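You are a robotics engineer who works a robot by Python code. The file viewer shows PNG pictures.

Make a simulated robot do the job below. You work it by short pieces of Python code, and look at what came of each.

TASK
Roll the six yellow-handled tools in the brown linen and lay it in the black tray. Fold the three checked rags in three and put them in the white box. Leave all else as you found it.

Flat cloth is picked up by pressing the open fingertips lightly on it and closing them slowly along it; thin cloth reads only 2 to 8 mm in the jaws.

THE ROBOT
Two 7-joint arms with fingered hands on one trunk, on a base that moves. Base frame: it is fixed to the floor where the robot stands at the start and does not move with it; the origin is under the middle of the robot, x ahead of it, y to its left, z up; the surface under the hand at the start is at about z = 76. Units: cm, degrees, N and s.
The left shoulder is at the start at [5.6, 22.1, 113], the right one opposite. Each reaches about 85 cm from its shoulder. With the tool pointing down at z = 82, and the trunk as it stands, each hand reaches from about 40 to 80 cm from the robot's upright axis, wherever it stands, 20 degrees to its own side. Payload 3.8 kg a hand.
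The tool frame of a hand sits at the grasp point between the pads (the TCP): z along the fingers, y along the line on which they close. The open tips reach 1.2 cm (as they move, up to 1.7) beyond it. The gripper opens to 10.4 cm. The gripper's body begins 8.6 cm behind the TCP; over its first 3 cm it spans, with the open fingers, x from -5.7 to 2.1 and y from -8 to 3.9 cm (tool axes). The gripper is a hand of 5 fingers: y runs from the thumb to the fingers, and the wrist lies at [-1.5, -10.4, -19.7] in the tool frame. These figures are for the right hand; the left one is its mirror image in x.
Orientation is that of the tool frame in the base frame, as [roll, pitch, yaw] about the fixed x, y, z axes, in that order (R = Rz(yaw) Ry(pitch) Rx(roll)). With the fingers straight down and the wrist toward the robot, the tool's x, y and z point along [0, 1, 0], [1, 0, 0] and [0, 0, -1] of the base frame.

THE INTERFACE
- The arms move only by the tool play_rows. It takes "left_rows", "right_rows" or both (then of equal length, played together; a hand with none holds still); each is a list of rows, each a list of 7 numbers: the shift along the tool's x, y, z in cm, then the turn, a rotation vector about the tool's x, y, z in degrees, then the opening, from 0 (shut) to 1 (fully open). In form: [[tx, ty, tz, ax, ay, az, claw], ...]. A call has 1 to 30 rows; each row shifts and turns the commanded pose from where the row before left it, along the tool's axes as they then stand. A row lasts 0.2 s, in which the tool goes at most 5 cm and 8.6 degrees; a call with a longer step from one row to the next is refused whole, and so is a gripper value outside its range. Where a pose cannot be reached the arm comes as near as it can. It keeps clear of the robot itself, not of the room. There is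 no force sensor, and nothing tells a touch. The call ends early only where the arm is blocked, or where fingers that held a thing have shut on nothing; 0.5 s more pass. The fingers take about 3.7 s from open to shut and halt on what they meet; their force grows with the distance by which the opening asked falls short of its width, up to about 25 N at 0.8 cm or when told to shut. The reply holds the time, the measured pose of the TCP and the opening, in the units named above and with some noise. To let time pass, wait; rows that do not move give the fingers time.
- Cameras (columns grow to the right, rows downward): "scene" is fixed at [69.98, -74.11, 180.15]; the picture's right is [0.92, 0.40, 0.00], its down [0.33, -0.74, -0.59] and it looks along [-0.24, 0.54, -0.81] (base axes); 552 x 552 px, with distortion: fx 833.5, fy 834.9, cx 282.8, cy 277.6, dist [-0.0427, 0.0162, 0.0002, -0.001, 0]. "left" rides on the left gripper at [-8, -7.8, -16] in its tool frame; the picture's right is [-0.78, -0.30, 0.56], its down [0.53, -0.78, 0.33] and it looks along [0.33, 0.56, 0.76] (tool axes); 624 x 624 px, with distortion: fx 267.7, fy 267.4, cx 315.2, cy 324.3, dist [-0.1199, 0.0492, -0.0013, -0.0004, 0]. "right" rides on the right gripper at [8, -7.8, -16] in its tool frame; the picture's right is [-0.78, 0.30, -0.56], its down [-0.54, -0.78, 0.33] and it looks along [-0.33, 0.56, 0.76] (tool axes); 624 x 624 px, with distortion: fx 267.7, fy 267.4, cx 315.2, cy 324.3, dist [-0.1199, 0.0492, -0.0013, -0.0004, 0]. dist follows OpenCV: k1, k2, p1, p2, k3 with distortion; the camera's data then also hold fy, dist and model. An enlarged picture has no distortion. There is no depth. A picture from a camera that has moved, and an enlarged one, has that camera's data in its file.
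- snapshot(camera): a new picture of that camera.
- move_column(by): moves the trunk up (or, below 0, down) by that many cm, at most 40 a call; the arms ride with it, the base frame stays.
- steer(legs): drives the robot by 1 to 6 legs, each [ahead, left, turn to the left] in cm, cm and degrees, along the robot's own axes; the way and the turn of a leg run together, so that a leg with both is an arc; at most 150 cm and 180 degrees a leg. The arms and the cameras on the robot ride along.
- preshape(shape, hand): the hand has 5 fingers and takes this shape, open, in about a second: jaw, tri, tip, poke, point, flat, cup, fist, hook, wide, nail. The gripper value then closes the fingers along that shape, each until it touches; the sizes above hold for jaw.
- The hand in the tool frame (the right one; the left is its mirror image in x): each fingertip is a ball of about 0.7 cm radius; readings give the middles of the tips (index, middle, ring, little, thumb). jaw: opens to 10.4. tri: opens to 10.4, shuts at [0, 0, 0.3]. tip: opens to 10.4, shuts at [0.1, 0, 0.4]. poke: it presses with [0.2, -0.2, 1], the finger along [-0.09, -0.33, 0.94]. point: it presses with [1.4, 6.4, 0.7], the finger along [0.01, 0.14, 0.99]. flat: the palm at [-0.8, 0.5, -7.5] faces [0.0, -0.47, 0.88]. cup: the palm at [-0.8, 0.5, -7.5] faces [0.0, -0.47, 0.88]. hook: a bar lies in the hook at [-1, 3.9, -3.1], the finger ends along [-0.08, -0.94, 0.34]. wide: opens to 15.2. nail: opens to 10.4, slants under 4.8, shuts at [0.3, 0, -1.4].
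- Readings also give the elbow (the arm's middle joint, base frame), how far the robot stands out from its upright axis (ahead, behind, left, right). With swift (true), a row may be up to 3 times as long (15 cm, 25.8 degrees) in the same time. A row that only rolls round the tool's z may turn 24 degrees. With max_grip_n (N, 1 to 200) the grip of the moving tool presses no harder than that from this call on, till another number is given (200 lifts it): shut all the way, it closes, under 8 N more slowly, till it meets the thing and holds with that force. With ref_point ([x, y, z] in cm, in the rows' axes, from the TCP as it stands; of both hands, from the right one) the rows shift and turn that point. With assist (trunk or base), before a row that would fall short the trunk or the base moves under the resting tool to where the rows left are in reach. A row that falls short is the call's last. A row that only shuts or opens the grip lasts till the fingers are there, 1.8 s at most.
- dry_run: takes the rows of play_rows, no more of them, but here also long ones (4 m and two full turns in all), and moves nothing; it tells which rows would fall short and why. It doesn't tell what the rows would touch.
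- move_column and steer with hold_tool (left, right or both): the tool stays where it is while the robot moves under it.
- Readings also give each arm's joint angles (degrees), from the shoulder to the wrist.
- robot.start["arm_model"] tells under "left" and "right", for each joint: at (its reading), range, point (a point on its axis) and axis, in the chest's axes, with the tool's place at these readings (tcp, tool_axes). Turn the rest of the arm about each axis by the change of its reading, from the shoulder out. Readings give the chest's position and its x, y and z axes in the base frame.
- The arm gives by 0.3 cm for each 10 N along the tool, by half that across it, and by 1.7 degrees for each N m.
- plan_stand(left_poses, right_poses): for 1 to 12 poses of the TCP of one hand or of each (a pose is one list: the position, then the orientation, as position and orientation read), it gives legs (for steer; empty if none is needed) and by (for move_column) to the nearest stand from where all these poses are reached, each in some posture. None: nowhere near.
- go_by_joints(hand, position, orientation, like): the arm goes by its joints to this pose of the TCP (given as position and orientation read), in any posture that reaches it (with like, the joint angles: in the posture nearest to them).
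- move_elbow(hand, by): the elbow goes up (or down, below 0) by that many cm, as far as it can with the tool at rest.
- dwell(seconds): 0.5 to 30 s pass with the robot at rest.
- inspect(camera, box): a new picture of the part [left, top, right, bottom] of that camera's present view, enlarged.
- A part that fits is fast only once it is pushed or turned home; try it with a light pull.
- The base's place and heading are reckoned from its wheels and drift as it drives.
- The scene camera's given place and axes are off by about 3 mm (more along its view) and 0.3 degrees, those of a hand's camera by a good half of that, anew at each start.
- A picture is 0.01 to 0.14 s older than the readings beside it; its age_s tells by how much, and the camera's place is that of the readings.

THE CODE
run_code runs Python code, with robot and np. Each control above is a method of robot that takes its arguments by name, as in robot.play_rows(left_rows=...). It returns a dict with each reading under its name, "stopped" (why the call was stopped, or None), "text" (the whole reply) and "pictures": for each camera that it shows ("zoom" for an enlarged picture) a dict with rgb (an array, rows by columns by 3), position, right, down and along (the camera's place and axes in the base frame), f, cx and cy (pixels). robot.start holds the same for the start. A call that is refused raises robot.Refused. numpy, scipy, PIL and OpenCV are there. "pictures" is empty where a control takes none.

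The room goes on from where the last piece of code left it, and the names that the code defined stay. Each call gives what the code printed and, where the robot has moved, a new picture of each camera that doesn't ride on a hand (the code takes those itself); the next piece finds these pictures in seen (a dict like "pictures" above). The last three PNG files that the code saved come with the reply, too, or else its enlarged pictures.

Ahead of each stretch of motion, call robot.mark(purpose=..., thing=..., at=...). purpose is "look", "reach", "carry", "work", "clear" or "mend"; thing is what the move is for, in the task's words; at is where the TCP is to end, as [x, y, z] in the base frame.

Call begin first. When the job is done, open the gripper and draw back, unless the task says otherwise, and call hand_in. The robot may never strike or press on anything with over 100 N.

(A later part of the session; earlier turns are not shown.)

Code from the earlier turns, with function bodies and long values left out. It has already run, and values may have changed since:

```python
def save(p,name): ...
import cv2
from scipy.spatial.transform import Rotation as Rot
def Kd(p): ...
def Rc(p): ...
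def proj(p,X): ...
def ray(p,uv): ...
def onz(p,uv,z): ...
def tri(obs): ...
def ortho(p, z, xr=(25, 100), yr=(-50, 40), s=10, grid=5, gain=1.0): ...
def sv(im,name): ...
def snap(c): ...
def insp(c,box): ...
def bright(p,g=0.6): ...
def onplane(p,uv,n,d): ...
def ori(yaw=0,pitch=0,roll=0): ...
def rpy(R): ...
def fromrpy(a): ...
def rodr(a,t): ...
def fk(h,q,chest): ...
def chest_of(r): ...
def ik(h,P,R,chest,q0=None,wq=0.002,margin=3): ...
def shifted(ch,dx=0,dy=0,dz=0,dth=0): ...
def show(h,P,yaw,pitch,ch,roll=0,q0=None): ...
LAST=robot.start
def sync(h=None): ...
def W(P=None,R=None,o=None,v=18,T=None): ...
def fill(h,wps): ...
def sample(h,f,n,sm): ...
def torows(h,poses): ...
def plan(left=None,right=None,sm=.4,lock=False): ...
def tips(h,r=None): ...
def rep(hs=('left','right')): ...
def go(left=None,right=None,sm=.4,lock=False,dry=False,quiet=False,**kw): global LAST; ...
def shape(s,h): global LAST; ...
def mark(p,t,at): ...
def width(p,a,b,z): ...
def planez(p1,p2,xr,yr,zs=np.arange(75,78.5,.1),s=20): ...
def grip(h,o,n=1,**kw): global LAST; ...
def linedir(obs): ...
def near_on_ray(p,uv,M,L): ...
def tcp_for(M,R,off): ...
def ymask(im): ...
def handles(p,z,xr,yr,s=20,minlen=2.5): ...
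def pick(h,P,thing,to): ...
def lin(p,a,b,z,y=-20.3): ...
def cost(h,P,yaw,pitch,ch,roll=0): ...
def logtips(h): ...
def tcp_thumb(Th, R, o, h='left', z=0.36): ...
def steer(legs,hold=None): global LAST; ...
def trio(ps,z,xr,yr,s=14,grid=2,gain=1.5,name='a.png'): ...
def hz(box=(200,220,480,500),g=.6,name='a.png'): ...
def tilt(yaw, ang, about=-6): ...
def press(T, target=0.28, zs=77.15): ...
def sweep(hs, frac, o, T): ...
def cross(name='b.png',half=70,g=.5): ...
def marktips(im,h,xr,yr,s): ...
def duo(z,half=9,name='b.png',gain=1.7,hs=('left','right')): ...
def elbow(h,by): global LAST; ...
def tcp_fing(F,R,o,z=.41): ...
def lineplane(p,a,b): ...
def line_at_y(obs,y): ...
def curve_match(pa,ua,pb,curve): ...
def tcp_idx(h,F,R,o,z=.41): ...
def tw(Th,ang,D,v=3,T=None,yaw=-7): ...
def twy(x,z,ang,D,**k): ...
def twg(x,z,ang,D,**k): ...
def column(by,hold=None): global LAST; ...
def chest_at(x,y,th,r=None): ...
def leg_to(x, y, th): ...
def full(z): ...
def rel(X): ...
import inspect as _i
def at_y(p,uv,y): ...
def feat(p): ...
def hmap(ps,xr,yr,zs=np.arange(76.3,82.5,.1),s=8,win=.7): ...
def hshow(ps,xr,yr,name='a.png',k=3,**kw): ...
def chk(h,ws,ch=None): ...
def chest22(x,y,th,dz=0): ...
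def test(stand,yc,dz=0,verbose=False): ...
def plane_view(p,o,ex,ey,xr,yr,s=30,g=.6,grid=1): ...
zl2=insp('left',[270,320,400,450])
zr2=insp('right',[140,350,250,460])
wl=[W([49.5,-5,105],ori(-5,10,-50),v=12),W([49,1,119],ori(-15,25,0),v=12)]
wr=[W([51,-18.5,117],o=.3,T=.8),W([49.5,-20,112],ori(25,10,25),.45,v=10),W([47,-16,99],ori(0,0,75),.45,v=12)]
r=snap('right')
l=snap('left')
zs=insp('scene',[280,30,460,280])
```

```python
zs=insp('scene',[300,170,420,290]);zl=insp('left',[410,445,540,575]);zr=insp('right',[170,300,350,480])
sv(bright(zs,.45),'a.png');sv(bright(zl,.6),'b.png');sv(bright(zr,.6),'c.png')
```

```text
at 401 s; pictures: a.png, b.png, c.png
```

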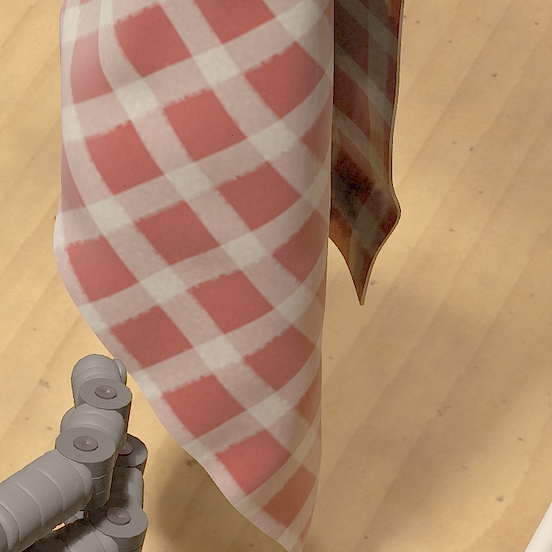

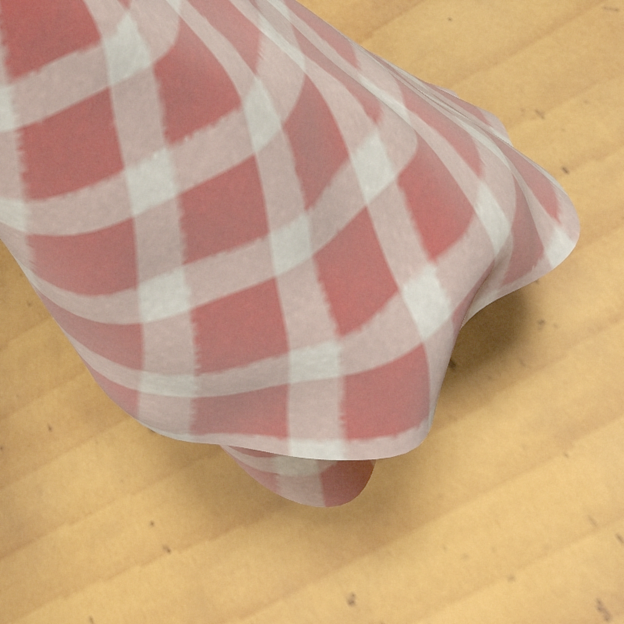

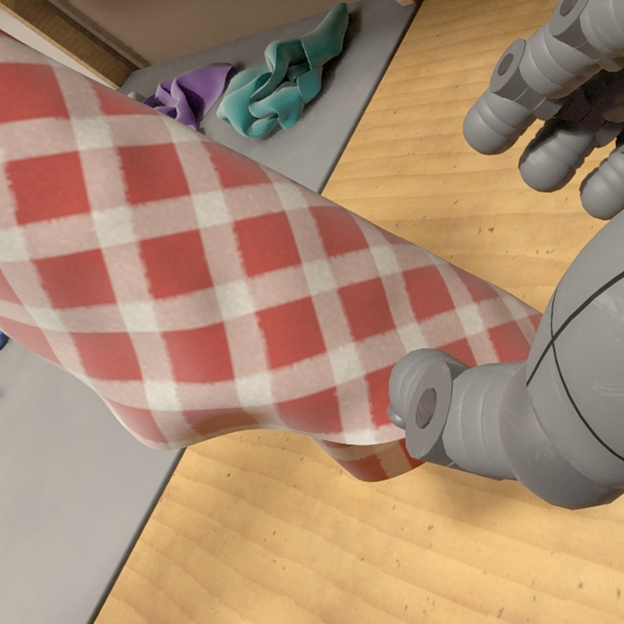

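```python
zs=insp('scene',[310,200,400,290]);sv(bright(zs,.45),'a.png')
zs3=insp('scene',[300,20,420,170]);sv(bright(zs3,.45),'b.png')
p=snap('scene');c=np.array(p['position'])
for nm,uv in (('K4',(378.7,236.3)),('bottom',(363,281))):
    d=ray(p,uv)
    for y in (-4,-2,0,2,4,6):
        P=c+d*(y-c[1])/d[1];print(nm,P.round(1),round(np.linalg.norm(P-[49.2,1.2,118.7]),1))
print(tri([(zl,(578,240)),(p,(363,281))]),tri([(zl,(578,240)),(zr,(380,440))]))
print('rim',tri([(zl,(430,425)),(zr,(160,450))]),tri([(zl,(340,505)),(zr,(370,482))]))
```

```text
K4 [53.4 -4.  92.1] 27.5
K4 [52.9 -2.  89.6] 29.5
K4 [52.4  0.  87. ] 31.8
K4 [52.   2.  84.5] 34.3
K4 [51.5  4.  82. ] 36.9
K4 [51.   6.  79.5] 39.5
bottom [52. -4. 81.] 38.2
bottom [51.5 -2.  78.1] 40.8
bottom [51.   0.  75.3] 43.5
bottom [50.5  2.  72.5] 46.3
bottom [50.   4.  69.6] 49.1
bottom [49.5  6.  66.8] 52.1
(array([49.88, -4.98, 80.09]), [2.47, 2.47]) (array([44.68, -5.46, 91.23]), [0.12, 0.12])
rim (array([42.35, -0.3 , 95.57]), [0.01, 0.01]) (array([45.24,  4.09, 83.02]), [0.02, 0.02])
at 401 s; pictures: a.png, b.png
```

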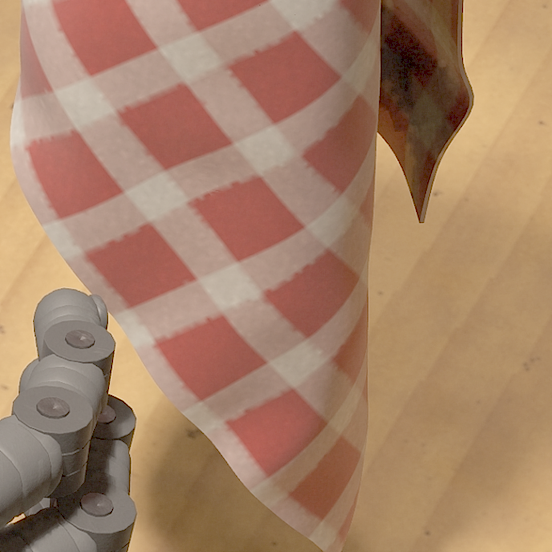

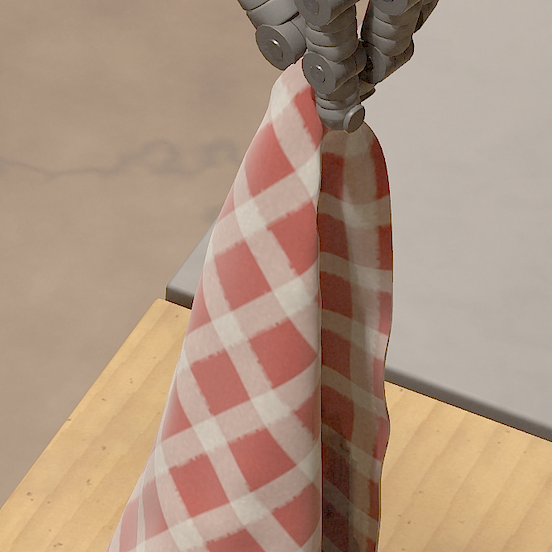

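```python
chk('left',[((49,1,126),-55,35,0),((49,3,112),-90,45,0),((56,1,79),-90,30,0),((56,1,78),-90,0,0),((56,-20,80),-90,-30,0)])
chk('right',[((52,-12,95),0,0,80),((52,-3,94),0,0,88),((49,-28,112),0,30,0),((56,-30,78.5),0,-10,0),((35,0,77.6),90,0,0),((35,-20,80),90,40,0)])
mark('reach','red checked rag',[51,-13,96])
wl=[W([49,1,126],ori(-55,35,0),v=6)];wr=[W([51,-14,97],ori(0,0,80),v=6)]
go(left=wl,right=wr,lock=True,dry=True)
go(left=wl,right=wr,lock=True)
r=snap('right');l=snap('left')
sv(np.concatenate([bright(l,.6),bright(r,.6)],1),'a.png')
zs=insp('scene',[290,100,440,290]);sv(bright(zs,.5),'b.png')
```

```text
l [49, 1, 126] -55 35 0 err 0.00 [ 17.  32.  -2. 131.  63. -67.  -9.] elbow [ 20.  33. 113.] wrist [ 39.  18. 136.]
l [49, 3, 112] -90 45 0 err 0.00 [ 15.  18.   5.  94.  97. -88. -69.] elbow [ 19.  26. 110.] wrist [ 51.  24. 119.]
l [56, 1, 79] -90 30 0 err 3.46 [  41.    7.   -5.   11.   83.  -68. -126.] elbow [ 29.  19. 116.] wrist [54. 19. 94.]
l [56, 1, 78] -90 0 0 err 0.76 [  47.    2.  -21.   11.   64.  -57. -104.] elbow [ 31.  15. 118.] wrist [57. 11. 98.]
l [56, -20, 80] -90 -30 0 err 7.15 [ 54. -20. -64.  11.  51. -45. -51.] elbow [ 28.   3. 121.] wrist [ 50. -15. 105.]
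r [52, -12, 95] 0 0 80 err 0.00 [ 16.   3.  -4.  59.  95. -59. -20.] elbow [ 11. -28. 109.] wrist [ 42. -32.  97.]
r [52, -3, 94] 0 0 88 err 0.00 [ 18.  -7.  -3.  47.  99. -57. -30.] elbow [ 13. -23. 109.] wrist [ 42. -23.  93.]
r [49, -28, 112] 0 30 0 err 0.00 [ -2. -10.   4. 129.   9. -62. -19.] elbow [  3. -20. 107.] wrist [ 30. -30. 124.]
r [56, -30, 78.5] 0 -10 0 err 0.01 [ 35.  -2.   4.  35.   2. -43. -13.] elbow [ 20. -27. 114.] wrist [ 49. -32. 100.]
r [35, 0, 77.6] 90 0 0 err 0.00 [  7.  -5. -29.  68.  37. -67. -81.] elbow [  7. -22. 108.] wrist [ 37. -10.  97.]
r [35, -20, 80] 90 40 0 err 0.01 [  24.    9.    3.   26.   75.  -98. -132.] elbow [ 14. -32. 111.] wrist [ 37. -41.  88.]
8 rows; every row is in reach
left fingertips at the last pose, as now bent (base frame): [[49.0, 0.1, 125.9], [50.0, 1.5, 125.6], [51.4, 2.8, 126.0], [52.3, 4.1, 127.0], [49.0, 1.3, 125.4]]
right fingertips at the last pose, as now bent (base frame): [[54.1, -13.3, 97.5], [54.1, -13.6, 95.9], [54.1, -14.2, 94.3], [54.4, -15.8, 93.1], [48.0, -13.5, 97.0]]
t 403.4
left pos [49.02, 1.19, 125.97] err [ 0.02  0.19 -0.03] [-0.1 -0.1 -0. ] open 0.0 q [20.1, 52.9, -11.4, 131.3, 69.3, -48.9, 0.0] elbow [20.09, 40.2, 120.21]
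   tips [[-0.66, 0.55, 0.43], [0.92, -0.03, 0.49], [2.68, 0.04, 0.03], [4.29, 0.07, -1.25], [-0.02, -0.4, 0.4]]
right pos [51.01, -13.87, 97.02] err [0.01 0.13 0.02] [-0.2  0.2  0.1] open 4.56 q [13.8, 12.7, -13.9, 66.4, 104.7, -53.6, -15.6] elbow [9.21, -31.9, 109.0]
   tips [[0.59, 2.97, 0.37], [-1.12, 2.98, 0.39], [-2.83, 3.02, 0.09], [-4.25, 3.31, -1.23], [0.0, -3.07, 0.3]]
at 404 s; pictures: scene, a.png, b.png
```

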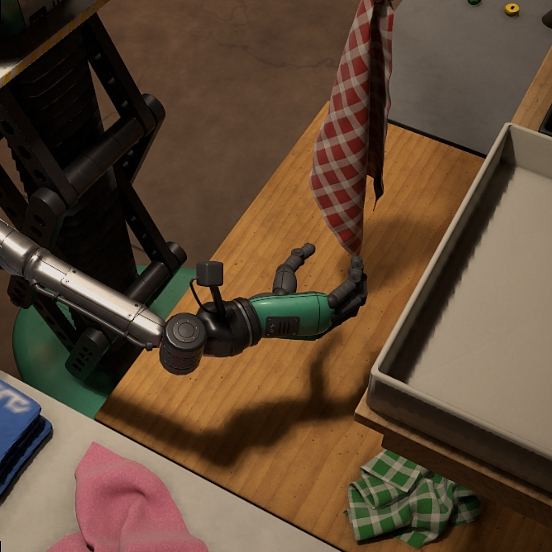

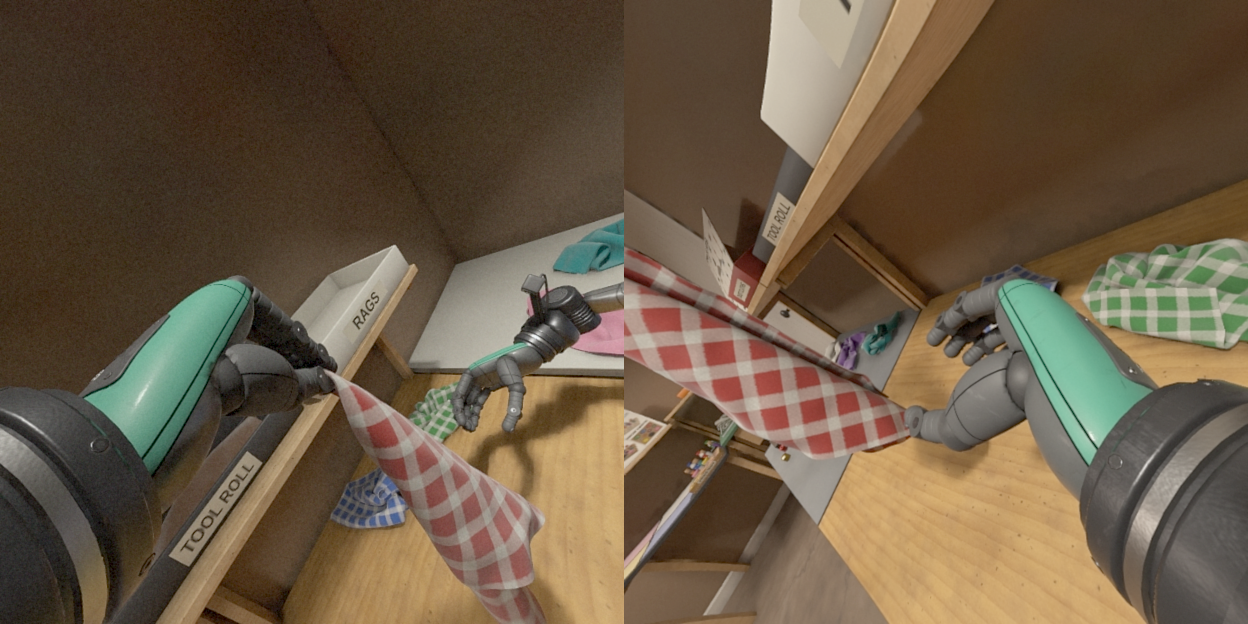

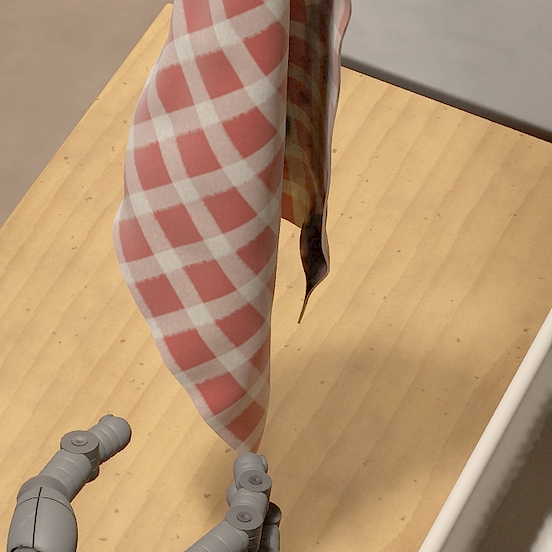

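```python
zs=insp('scene',[340,150,410,220]);zr=insp('right',[180,330,290,440])
sv(np.concatenate([cv2.resize(bright(zs,.4),(624,624)),bright(zr,.55)],1),'a.png')
p=snap('scene');c=np.array(p['position']);d=ray(p,(374,212))
for y in (-6,-4,-2,0,2,4):
    P=c+d*(y-c[1])/d[1];print(P.round(1),round(np.linalg.norm(P-[49.2,1.2,125.7]),1),proj(zr,P[None]).round(0))
```

```text
[52.8 -6.  99. ] 27.9 [[377. 134.]]
[52.3 -4.  96.6] 29.7 [[412. 240.]]
[51.8 -2.  94.2] 31.7 [[442. 330.]]
[51.3  0.  91.8] 33.9 [[468. 407.]]
[50.8  2.  89.5] 36.3 [[490. 474.]]
[50.3  4.  87.1] 38.7 [[509. 533.]]
at 404 s; pictures: a.png
```

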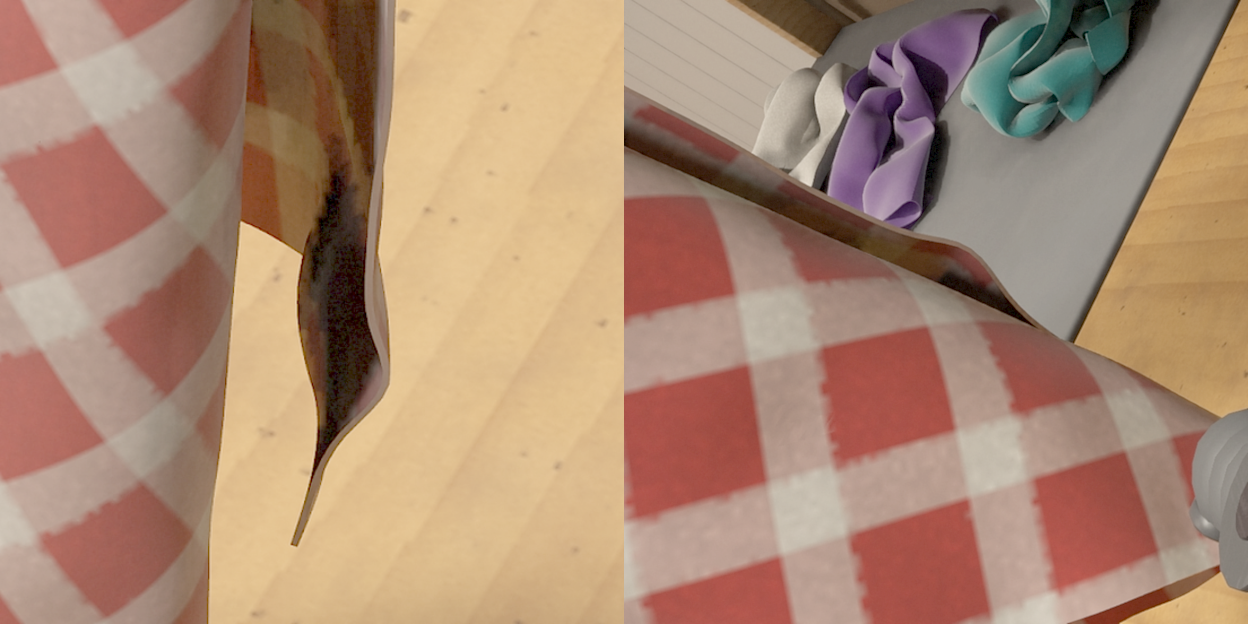

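```python
k=552/624
B,res=tri([(zs,(385*k,388*k)),(zr,(340,245))]);print('kink',B,res)
print('upper',tri([(zs,(372*k,300*k)),(zr,(275,232))]))
c=np.array(zs['position']);d=ray(zs,(295*k,545*k))
for y in (-4,-3,-2,-1,0,1):
    P=c+d*(y-c[1])/d[1];print(P.round(1),round(np.linalg.norm(P-B),1),proj(zr,P[None]).round(0))
d=ray(zs,(322*k,465*k))
for y in (-3,-2,-1,0):
    P=c+d*(y-c[1])/d[1];print('mid',P.round(1),round(np.linalg.norm(P-B),1),proj(zr,P[None]).round(0))
print('cone right fold',[tri([(zs,a_),(zr,b_)]) for a_,b_ in (((212*k,500*k),(330,290)),)])
```

```text
kink [52.45 -0.64 96.61] [0.19, 0.19]
upper (array([52.03, -0.25, 97.88]), [0.28, 0.28])
[52.1 -4.  96.7] 3.4 [[405. 243.]]
[51.9 -3.  95.5] 2.7 [[421. 290.]]
[51.6 -2.  94.3] 2.8 [[436. 333.]]
[51.4 -1.  93.1] 3.7 [[449. 373.]]
[51.1  0.  91.9] 4.9 [[461. 411.]]
[50.9  1.  90.8] 6.3 [[473. 445.]]
mid [52.1 -3.  97.4] 2.5 [[348. 230.]]
mid [51.9 -2.  96.3] 1.5 [[364. 276.]]
mid [51.6 -1.  95.1] 1.7 [[380. 318.]]
mid [51.4  0.  94. ] 2.9 [[394. 358.]]
cone right fold [(array([50.77, -4.26, 97.59]), [0.18, 0.18])]
at 404 s; pictures: none, as the robot has not moved
```

```python
chk('left',[((46,1,126),-90,35,0)])
chk('right',[((49,-9,95.5),10,0,85),((47.8,-1.2,95.2),10,0,85)])
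mark('reach','red checked rag',[49,-9,95.5])
wl=[W([46,1,126],ori(-90,35,0),v=6)];wr=[W([49.2,-9.5,95.5],ori(10,0,85),.32,v=6)]
go(left=wl,right=wr,lock=True,dry=True)
go(left=wl,right=wr,lock=True)
zs=insp('scene',[300,150,400,250]);zr=insp('right',[200,320,340,460])
sv(np.concatenate([cv2.resize(bright(zs,.4),(624,624)),bright(zr,.55)],1),'a.png')
```

```text
l [46, 1, 126] -90 35 0 err 0.00 [ 29.  39.  -9. 112. 105. -76. -42.] elbow [ 24.  34. 117.] wrist [ 48.  21. 136.]
r [49, -9, 95.5] 10 0 85 err 0.00 [ 19.   7. -16.  53. 108. -64. -23.] elbow [ 12. -29. 110.] wrist [ 42. -30.  96.]
r [47.8, -1.2, 95.2] 10 0 85 err 0.00 [ 16.   1. -20.  57. 105. -56. -23.] elbow [ 11. -26. 109.] wrist [ 41. -22.  95.]
7 rows; every row is in reach
left fingertips at the last pose, as now bent (base frame): [[45.4, 0.5, 125.8], [47.0, 1.0, 125.6], [48.9, 1.2, 126.0], [50.4, 1.8, 127.0], [46.1, 1.3, 125.4]]
right fingertips at the last pose, as now bent (base frame): [[52.2, -8.4, 96.1], [52.2, -8.5, 94.4], [52.3, -9.0, 92.7], [52.8, -10.3, 91.4], [46.2, -9.6, 95.5]]
t 406.2
left pos [46.02, 1.15, 125.95] err [ 0.02  0.15 -0.05] [-0.1  0.  -0.2] open 0.0 q [30.9, 45.3, -14.0, 111.4, 110.6, -70.6, -43.9] elbow [23.9, 36.9, 119.51]
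   tips [[-0.66, 0.55, 0.43], [0.89, 0.07, 0.35], [2.68, 0.04, 0.03], [4.29, 0.07, -1.25], [-0.02, -0.4, 0.4]]
right pos [49.24, -9.33, 95.55] err [0.04 0.17 0.05] [-0.1 -0.1 -0.2] open 3.54 q [19.6, 7.2, -15.5, 52.4, 107.9, -63.9, -23.4] elbow [12.52, -29.5, 109.7]
   tips [[0.65, 2.44, 0.39], [-1.09, 2.42, 0.41], [-2.61, 2.38, 0.1], [-4.3, 2.72, -1.19], [0.06, -2.33, 0.26]]
at 408 s; pictures: scene, a.png
```

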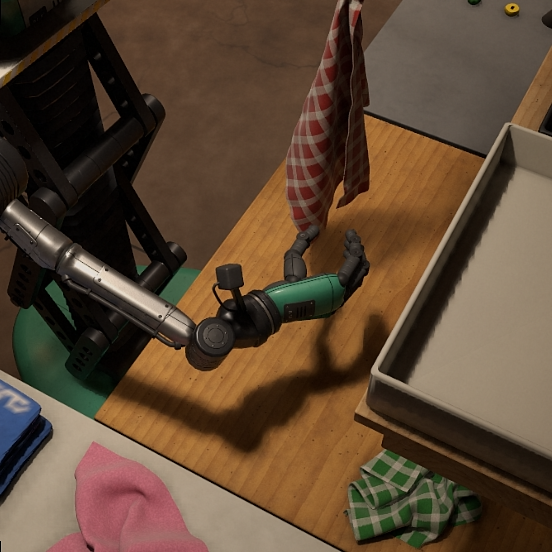

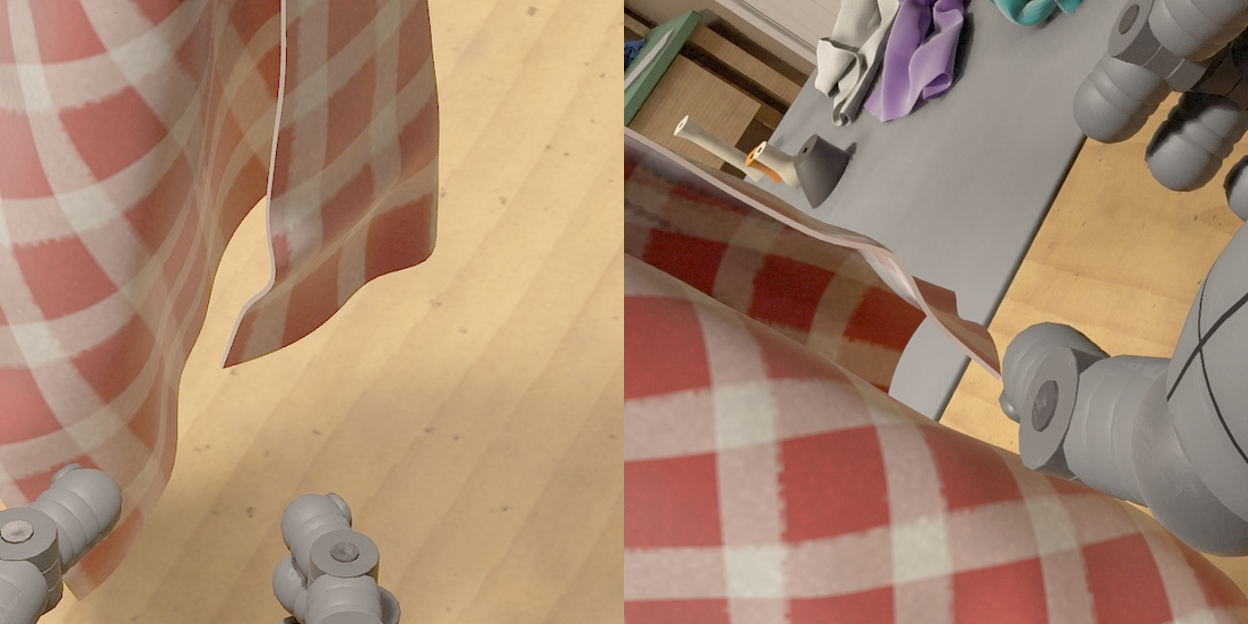

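```python
for nm,a_,b_ in (('K4',(221,368),(377,379)),('mid',(243,310),(302,308)),('kink',(273,283),(258,247)),('short hem',(352,295),(332,292)),('short hem2',(290,345),(360,328))):
    print(nm,tri([(zs,(a_[0]*k,a_[1]*k)),(zr,b_)]))
```

```text
K4 (array([46.77, -2.85, 93.  ]), [0.33, 0.33])
mid (array([47.24, -3.07, 95.4 ]), [0.32, 0.32])
kink (array([47.88, -3.31, 96.92]), [0.23, 0.23])
short hem (array([48.57,  0.15, 93.39]), [0.12, 0.12])
short hem2 (array([47.84, -1.67, 93.21]), [0.17, 0.17])
at 408 s; pictures: none, as the robot has not moved
```

```python
mark('reach','red checked rag',[48.2,-2,94.7])
go(right=[W([48.6,-5.5,94.8],ori(2,0,88),v=7),W([48.3,-2.0,94.7],ori(-3,0,88),v=5)],sm=.3)
zs=insp('scene',[300,150,400,250]);zr=insp('right',[220,320,360,460])
sv(np.concatenate([cv2.resize(bright(zs,.4),(624,624)),bright(zr,.55)],1),'a.png')
```

```text
t 409.9
right pos [48.35, -1.81, 94.71] err [0.05 0.19 0.01] [-0.3  0.1 -0.2] open 3.54 q [6.2, -2.0, -14.4, 64.7, 105.6, -46.4, -25.8] elbow [6.81, -23.89, 107.51]
   tips [[0.65, 2.44, 0.39], [-1.09, 2.42, 0.41], [-2.61, 2.38, 0.1], [-4.3, 2.72, -1.19], [0.02, -2.48, 0.24]]
at 411 s; pictures: scene, a.png
```

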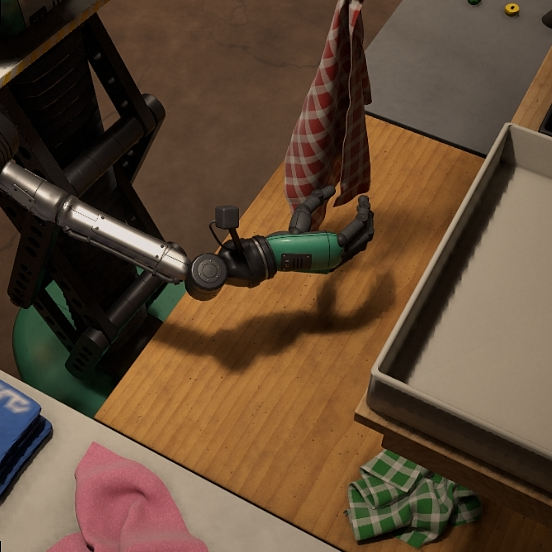

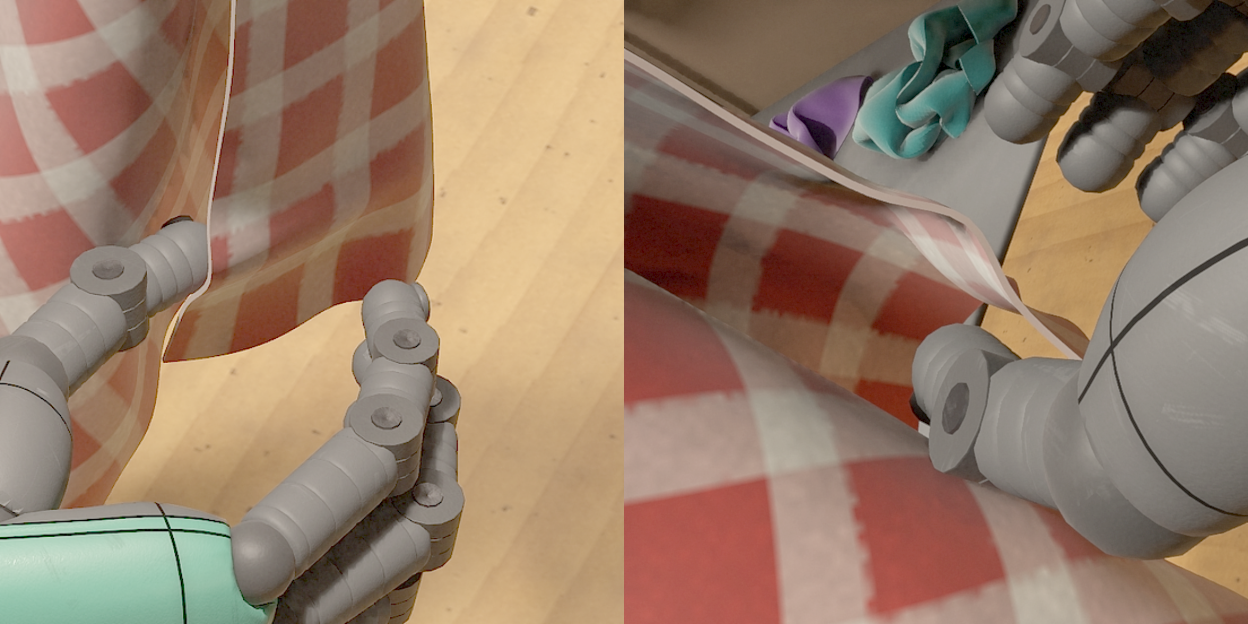

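```python
grip('right',0,1)
zr=insp('right',[220,320,360,460]);sv(bright(zr,.55),'a.png')
def chestd(x,y,th,dz):
    # dz: 0 (raised) to -22 (start height)
    f=-dz/22;Rz=Rot.from_euler('z',th,degrees=True).as_matrix()
    return Rz@np.array([-2.9+4.45*f,0,136.1-22.35*f])+[x,y,0],Rz@Rot.from_euler('y',9.1*f,degrees=True).as_matrix()
A=-7;ca,sa=np.cos(np.radians(A)),np.sin(np.radians(A))
def loc(a,b,z,c=(44,-9)): return (c[0]+a*ca-b*sa,c[1]+a*sa+b*ca,z)
def runs(h,ws,ch,verbose=True):
    q=np.array(LAST[h+'_joint angles']);out=[]
    for P,yaw,pi,*ro in ws:
        q,e,pts=ik(h,np.array(P,float),ori(yaw,pi,ro[0] if ro else 0),ch,q);out.append(round(float(e),1))
        if verbose: print(h[0],np.round(P,0),yaw,pi,round(e,1),q.round(0),pts[3].round(0))
    return out
Lw=[(loc(2,15.5,110),-97,35),(loc(-13,15.5,101),-97,35),(loc(0,15.5,89),-97,30),(loc(11,15.5,79),-97,20),(loc(11,5,87),-97,0),(loc(11,-5,80),-97,-30),(loc(-11,-14,77.6),-97,0),(loc(-11,3,80),-97,45)]
Rw=[(loc(2,-15.5,110),0,20,45),(loc(-13,-15.5,101),0,10,45),(loc(0,-15.5,89),0,0,25),(loc(11,-15.5,79),0,-15,0),(loc(-11,14,77.6),83,0),(loc(-11,-3,80),83,45),(loc(11,-14,77.6),83,0),(loc(11,3,80),83,-30)]
for dz in (0,-8,-15,-22):
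    ch=chestd(3,-2.95,-9,dz);print(dz,runs('left',Lw,ch,False),runs('right',Rw,ch,False))
```

```text
right pos [48.36, -1.84, 94.74] err [0.06 0.16 0.04] [-0.3  0.1 -0.2] open 0.0 q [6.3, -2.0, -14.4, 64.7, 105.6, -46.5, -25.8] elbow [6.92, -23.91, 107.48]
   tips [[0.56, 0.31, 0.36], [-1.35, 0.03, 0.39], [-2.86, -0.11, 0.04], [-4.29, 0.18, -1.19], [-0.1, -0.58, 0.3]]
0 [0.0, 0.0, 0.0, 3.7, 0.0, 4.5, 0.0, 0.0] [0.0, 0.0, 0.0, 0.0, 0.0, 0.0, 2.9, 4.2]
-8 [0.0, 0.0, 0.0, 0.0, 0.0, 0.8, 0.0, 0.0] [0.0, 1.1, 0.0, 0.0, 0.0, 0.0, 0.0, 0.6]
-15 [0.0, 0.0, 0.0, 0.0, 0.0, 0.0, 0.0, 0.0] [0.0, 4.4, 0.0, 0.0, 0.0, 0.0, 0.0, 0.0]
-22 [0.0, 0.0, 0.0, 0.0, 0.0, 0.0, 0.0, 0.0] [0.0, 6.4, 0.0, 0.0, 0.0, 0.0, 0.0, 0.0]
at 414 s; pictures: scene, a.png
```

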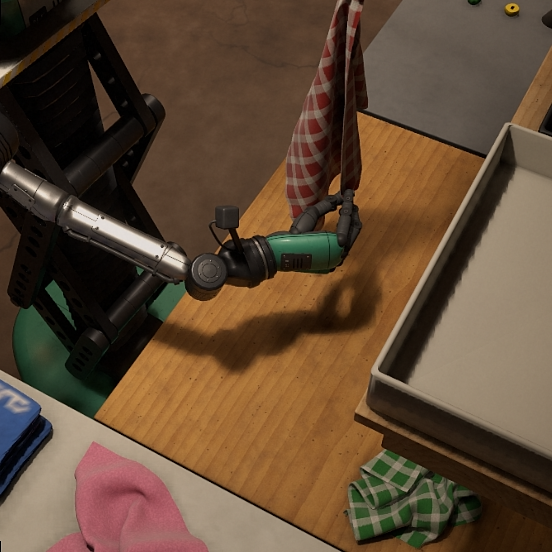

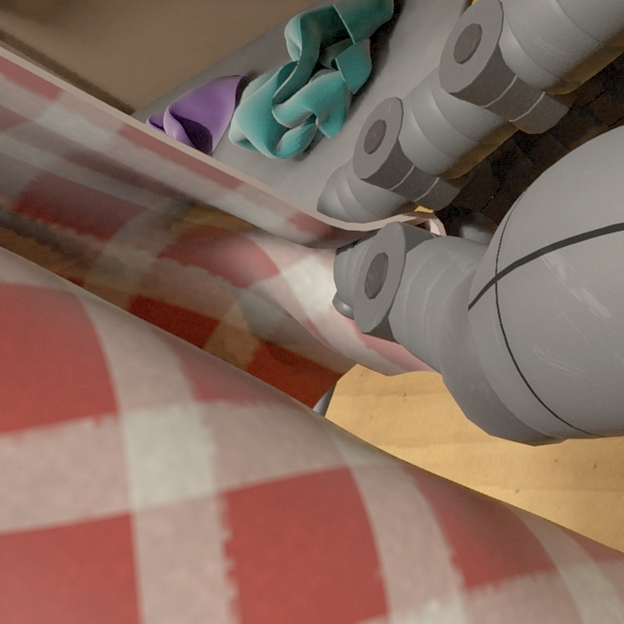

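```python
mark('work','red checked rag',list(loc(-5,-15,115)))
wl=[W(loc(-5,15,115),ori(-97,35),v=12)];wr=[W(loc(-5,-15,115),ori(0,15,35),v=14)]
go(left=wl,right=wr,lock=True,dry=True)
go(left=wl,right=wr,lock=True)
r=snap('right');l=snap('left')
sv(np.concatenate([bright(l,.6),bright(r,.6)],1),'a.png')
```

```text
14 rows; every row is in reach
left fingertips at the last pose, as now bent (base frame): [[40.2, 6.1, 114.9], [41.8, 6.3, 114.7], [43.7, 6.3, 115.0], [45.3, 6.8, 116.0], [41.0, 6.8, 114.4]]
right fingertips at the last pose, as now bent (base frame): [[37.6, -22.3, 115.2], [37.6, -23.8, 114.1], [37.6, -25.4, 113.5], [37.9, -27.3, 113.7], [36.8, -23.0, 114.6]]
t 419.0
left pos [40.93, 6.67, 114.96] err [ 0.06  0.17 -0.04] [-0.1  0.2  0.2] open 0.0 q [5.7, 49.1, -3.8, 112.7, 117.9, -75.1, -65.8] elbow [15.9, 39.9, 117.19]
   tips [[-0.66, 0.55, 0.43], [0.89, 0.07, 0.35], [2.68, 0.04, 0.03], [4.29, 0.07, -1.25], [-0.02, -0.4, 0.4]]
right pos [37.31, -23.08, 115.08] err [0.1  0.2  0.08] [-0.3  0.  -0. ] open 0.0 q [-22.6, 60.2, 10.2, 140.8, 62.8, -40.4, 36.8] elbow [-6.1, -49.51, 121.99]
   tips [[0.69, 0.23, 0.43], [-1.28, 0.12, 0.59], [-2.86, -0.11, 0.04], [-4.29, 0.18, -1.19], [-0.11, -0.38, 0.21]]
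at 420 s; pictures: scene, a.png
```

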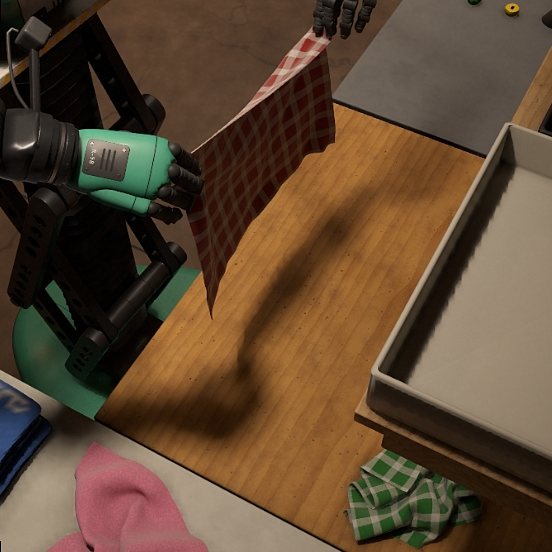

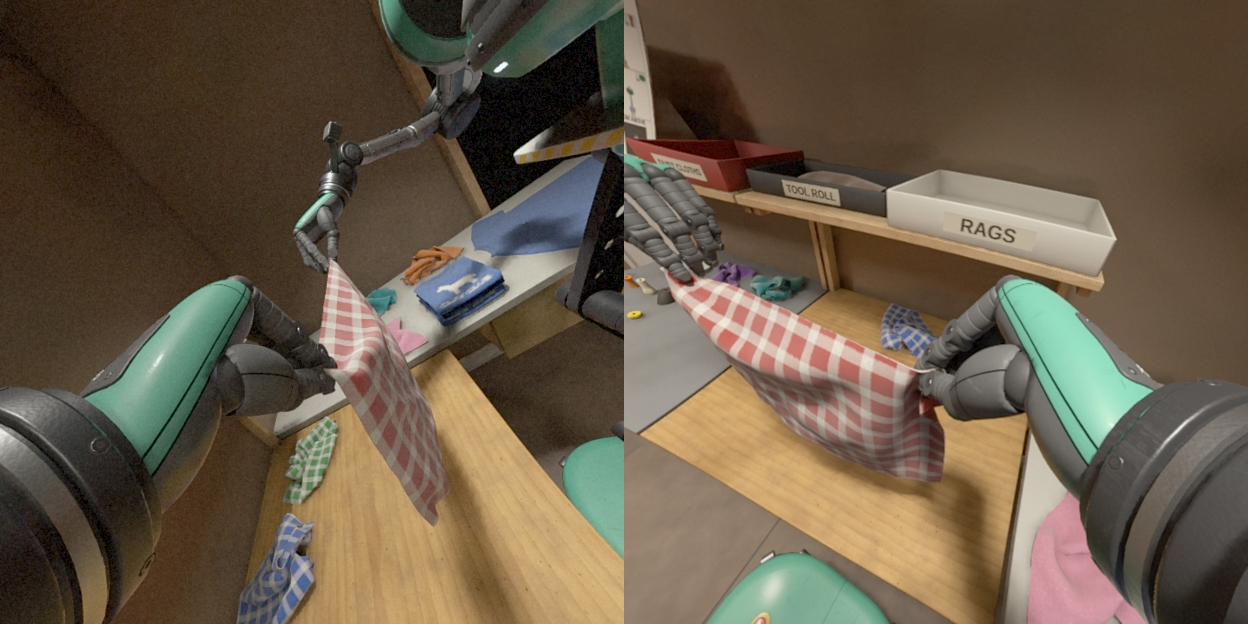

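```python
p=snap('scene')
print('C2',tri([(p,(212,319)),(r,(316,481))]))
print('C1',tri([(p,(335,143)),(l,(434,525))]))
zs=insp('scene',[170,10,370,330]);sv(bright(zs,.45),'a.png')
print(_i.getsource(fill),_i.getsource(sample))
```

```text
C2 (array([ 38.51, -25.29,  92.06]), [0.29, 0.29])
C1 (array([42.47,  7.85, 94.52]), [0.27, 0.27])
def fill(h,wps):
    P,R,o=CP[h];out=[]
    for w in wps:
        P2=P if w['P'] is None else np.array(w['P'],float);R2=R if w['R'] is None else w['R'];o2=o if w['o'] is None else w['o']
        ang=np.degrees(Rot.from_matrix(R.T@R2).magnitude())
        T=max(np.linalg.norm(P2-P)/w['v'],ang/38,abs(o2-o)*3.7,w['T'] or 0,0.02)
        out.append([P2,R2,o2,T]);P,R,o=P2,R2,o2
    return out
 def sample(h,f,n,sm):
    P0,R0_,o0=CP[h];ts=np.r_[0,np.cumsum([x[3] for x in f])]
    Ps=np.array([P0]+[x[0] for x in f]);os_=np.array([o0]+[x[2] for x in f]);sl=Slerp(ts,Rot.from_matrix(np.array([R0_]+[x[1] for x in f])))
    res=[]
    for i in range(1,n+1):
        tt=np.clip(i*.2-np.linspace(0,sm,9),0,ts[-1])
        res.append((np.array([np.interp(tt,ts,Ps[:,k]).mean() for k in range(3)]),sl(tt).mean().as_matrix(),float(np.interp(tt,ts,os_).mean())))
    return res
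at 420 s; pictures: a.png
```

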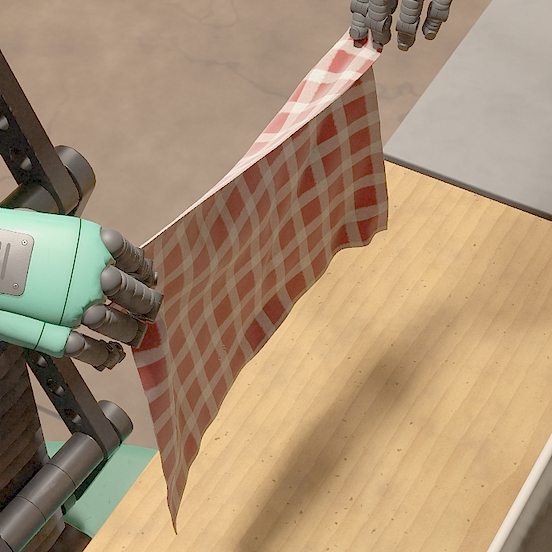

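```python
mark('work','red checked rag',list(loc(12.5,-15,78.8)))
column(-12)
path=[(-12,101.5),(-8,98.5),(0,91),(7.5,83),(11,79.7),(12.8,78.8)]
Ls=[(-97,35),(-97,35),(-97,30),(-97,25),(-97,20),(-97,20)];Rs=[(5,20,50),(3,15,45),(0,5,30),(-5,-8,12),(-7,-15,3),(-7,-18,0)]
dzl=[-1.5,-1.5,-1,-.3,0,0]
wl=[W(loc(a,15,z+dz),ori(*o_),v=11) for (a,z),o_,dz in zip(path,Ls,dzl)];wr=[W(loc(a,-15,z),ori(*o_),v=11) for (a,z),o_ in zip(path,Rs)]
wl[-1]['v']=wr[-1]['v']=5
go(left=wl,right=wr,lock=True,dry=True);
```

```text
None [-31.1, 14.6] [1.78, -2.48, 123.91] [[0.9858, -0.1579, -0.0574], [0.1582, 0.9874, 0.0], [0.0567, -0.0091, 0.9984]] [42.0, 37.0, 48.0, 53.0]
left pos [40.78, 6.67, 103.11] err [0. 0. 0.] [0. 0. 0.] open 0.0 q [5.0, 39.0, 5.0, 116.7, 110.3, -83.4, -60.7] elbow [15.8, 36.53, 101.29]
   tips [[-0.66, 0.55, 0.43], [0.89, 0.07, 0.35], [2.68, 0.04, 0.03], [4.29, 0.07, -1.25], [-0.02, -0.4, 0.4]]
right pos [37.34, -23.09, 103.21] err [0. 0. 0.] [0. 0. 0.] open 0.0 q [-21.4, 50.7, 14.0, 144.0, 63.0, -48.0, 31.3] elbow [-6.21, -46.89, 106.2]
   tips [[0.69, 0.23, 0.43], [-1.28, 0.12, 0.59], [-2.86, -0.11, 0.04], [-4.29, 0.18, -1.19], [-0.11, -0.38, 0.21]]
22 rows; every row is in reach
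left fingertips at the last pose, as now bent (base frame): [[57.9, 3.8, 78.4], [59.6, 4.0, 78.4], [61.5, 4.0, 78.7], [63.0, 4.1, 79.9], [58.8, 4.6, 78.2]]
right fingertips at the last pose, as now bent (base frame): [[55.2, -24.7, 78.2], [54.7, -26.6, 78.1], [54.5, -28.2, 78.7], [54.9, -29.8, 79.7], [54.5, -25.5, 78.6]]
at 422 s; pictures: scene
```

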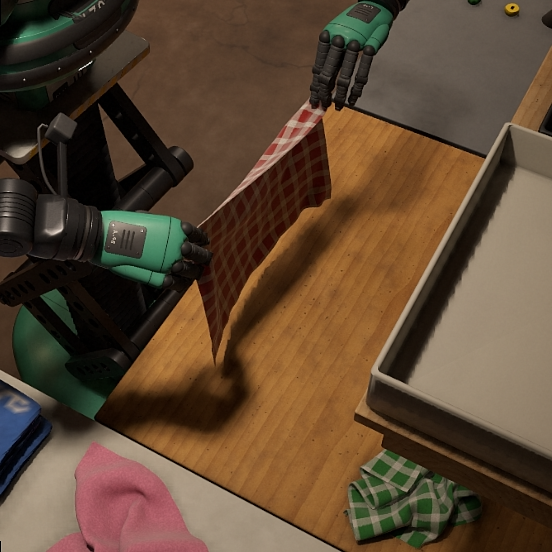

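```python
go(left=wl,right=wr,lock=True)
p=snap('scene');r=snap('right');l=snap('left')
sv(np.concatenate([bright(l,.6),bright(r,.6)],1),'a.png')
zs=insp('scene',[160,110,440,390]);sv(ortho(zs,76.8,(24,64),(-34,14),s=18,grid=2,gain=1.6),'b.png')
```

```text
t 427.0
left pos [58.61, 4.28, 78.73] err [ 0.08 -0.05 -0.07] [ 0.2 -0.1 -0.2] open 0.0 q [45.3, 17.3, -21.5, 36.3, 85.4, -82.0, -102.3] elbow [31.1, 23.01, 104.61]
   tips [[-0.72, 0.66, 0.53], [0.88, 0.05, 0.35], [2.68, 0.04, 0.03], [4.29, 0.07, -1.25], [-0.02, -0.4, 0.4]]
right pos [54.94, -25.4, 78.61] err [ 0.06  0.05 -0.19] [ 0.1 -0.2 -0. ] open 0.0 q [39.0, 18.8, -39.3, 71.5, 26.5, -74.3, 26.8] elbow [19.21, -35.4, 102.09]
   tips [[0.69, 0.23, 0.43], [-1.18, 0.24, 0.51], [-2.86, -0.11, 0.04], [-4.29, 0.18, -1.19], [-0.07, -0.35, 0.19]]
at 428 s; pictures: scene, a.png, b.png
```

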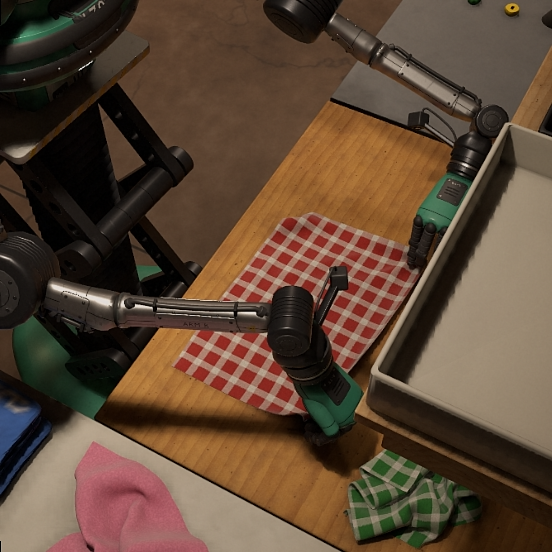

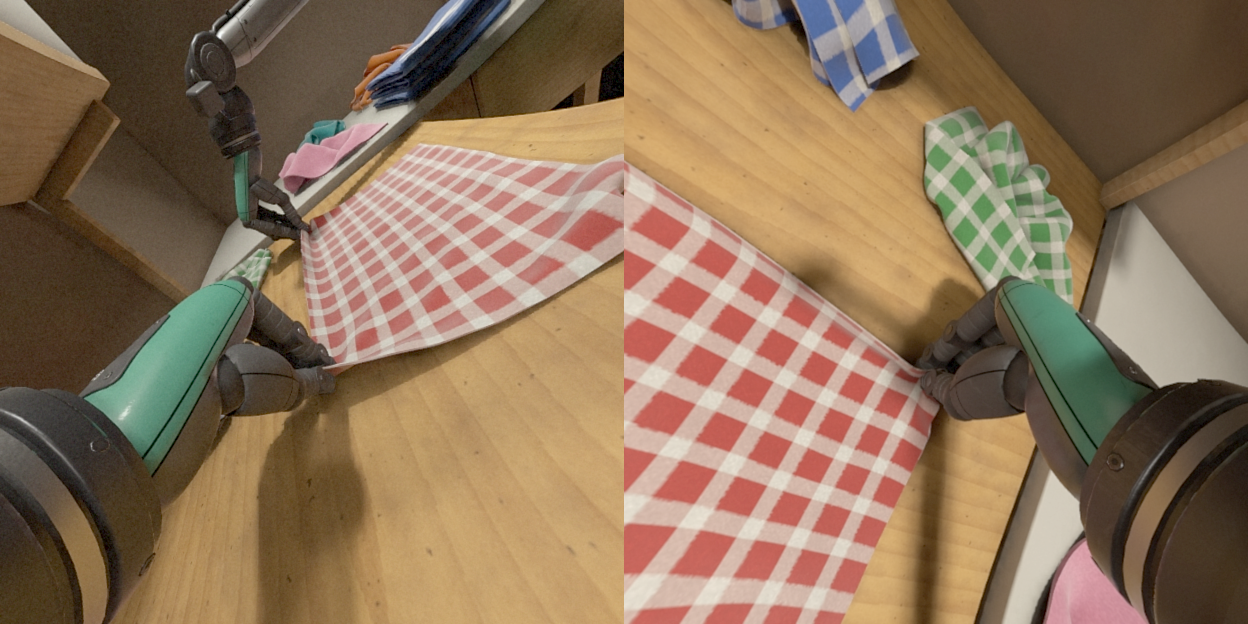

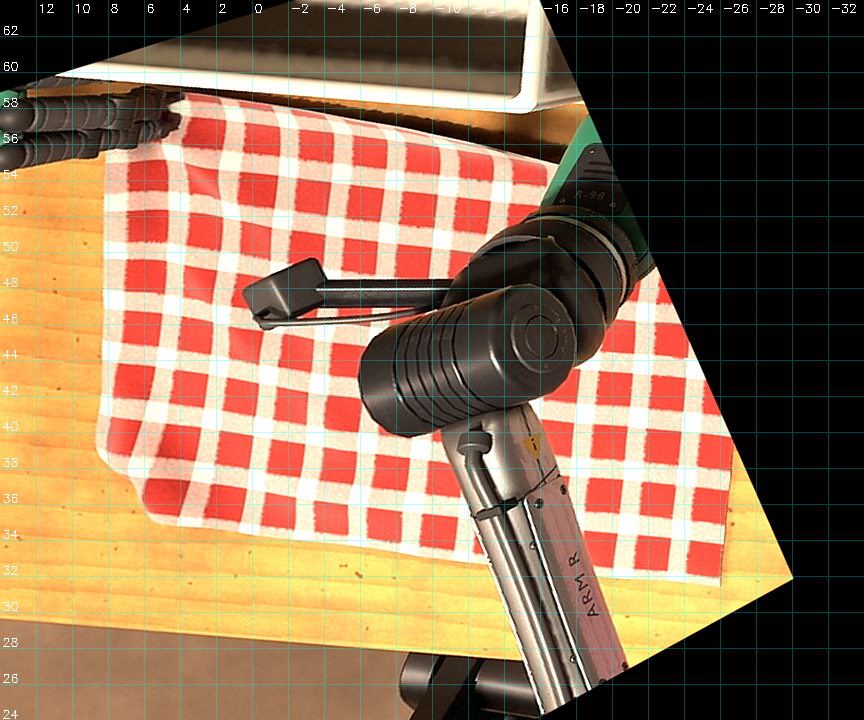

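```python
mark('clear','red checked rag',[55.5,-25.5,83])
wr=[W([55.2,-25.6,78.7],o=.3,T=1.0),W([55.5,-25.6,83],ori(-5,-10),.36,v=8)]
go(right=wr,sm=.2,quiet=True)
mark('reach','red checked rag',[41,5.5,83])
wr=[W([48,-12,87],ori(35,0),.45,v=16),W([41,5.5,83.5],ori(83,0),.5,v=16)]
go(right=wr,dry=True);go(right=wr)
p=snap('scene');r=snap('right');l=snap('left')
sv(np.concatenate([bright(l,.6),bright(r,.6)],1),'a.png')
zs=insp('scene',[160,170,420,450]);sv(ortho(zs,76.8,(24,64),(-34,14),s=18,grid=2,gain=1.6),'b.png')
zr=insp('right',[150,280,400,530]);sv(bright(zr,.7),'c.png')
```

```text
14 rows; every row is in reach
right fingertips at the last pose, as now bent (base frame): [[40.7, 8.1, 83.0], [42.4, 7.9, 83.0], [44.1, 7.8, 83.4], [45.5, 7.8, 84.6], [40.7, 2.9, 83.1]]
t 434.8
right pos [41.08, 5.51, 83.33] err [ 0.08  0.01 -0.17] [-0.1  0.1  0.2] open 5.01 q [39.4, 9.4, -62.5, 89.0, 55.6, -66.5, -33.3] elbow [20.01, -29.99, 100.9]
   tips [[0.5, 3.11, 0.46], [-1.15, 3.35, 0.37], [-2.82, 3.32, -0.09], [-4.18, 3.56, -1.17], [-0.13, -3.26, 0.34]]
at 435 s; pictures: scene, a.png, b.png, c.png
```

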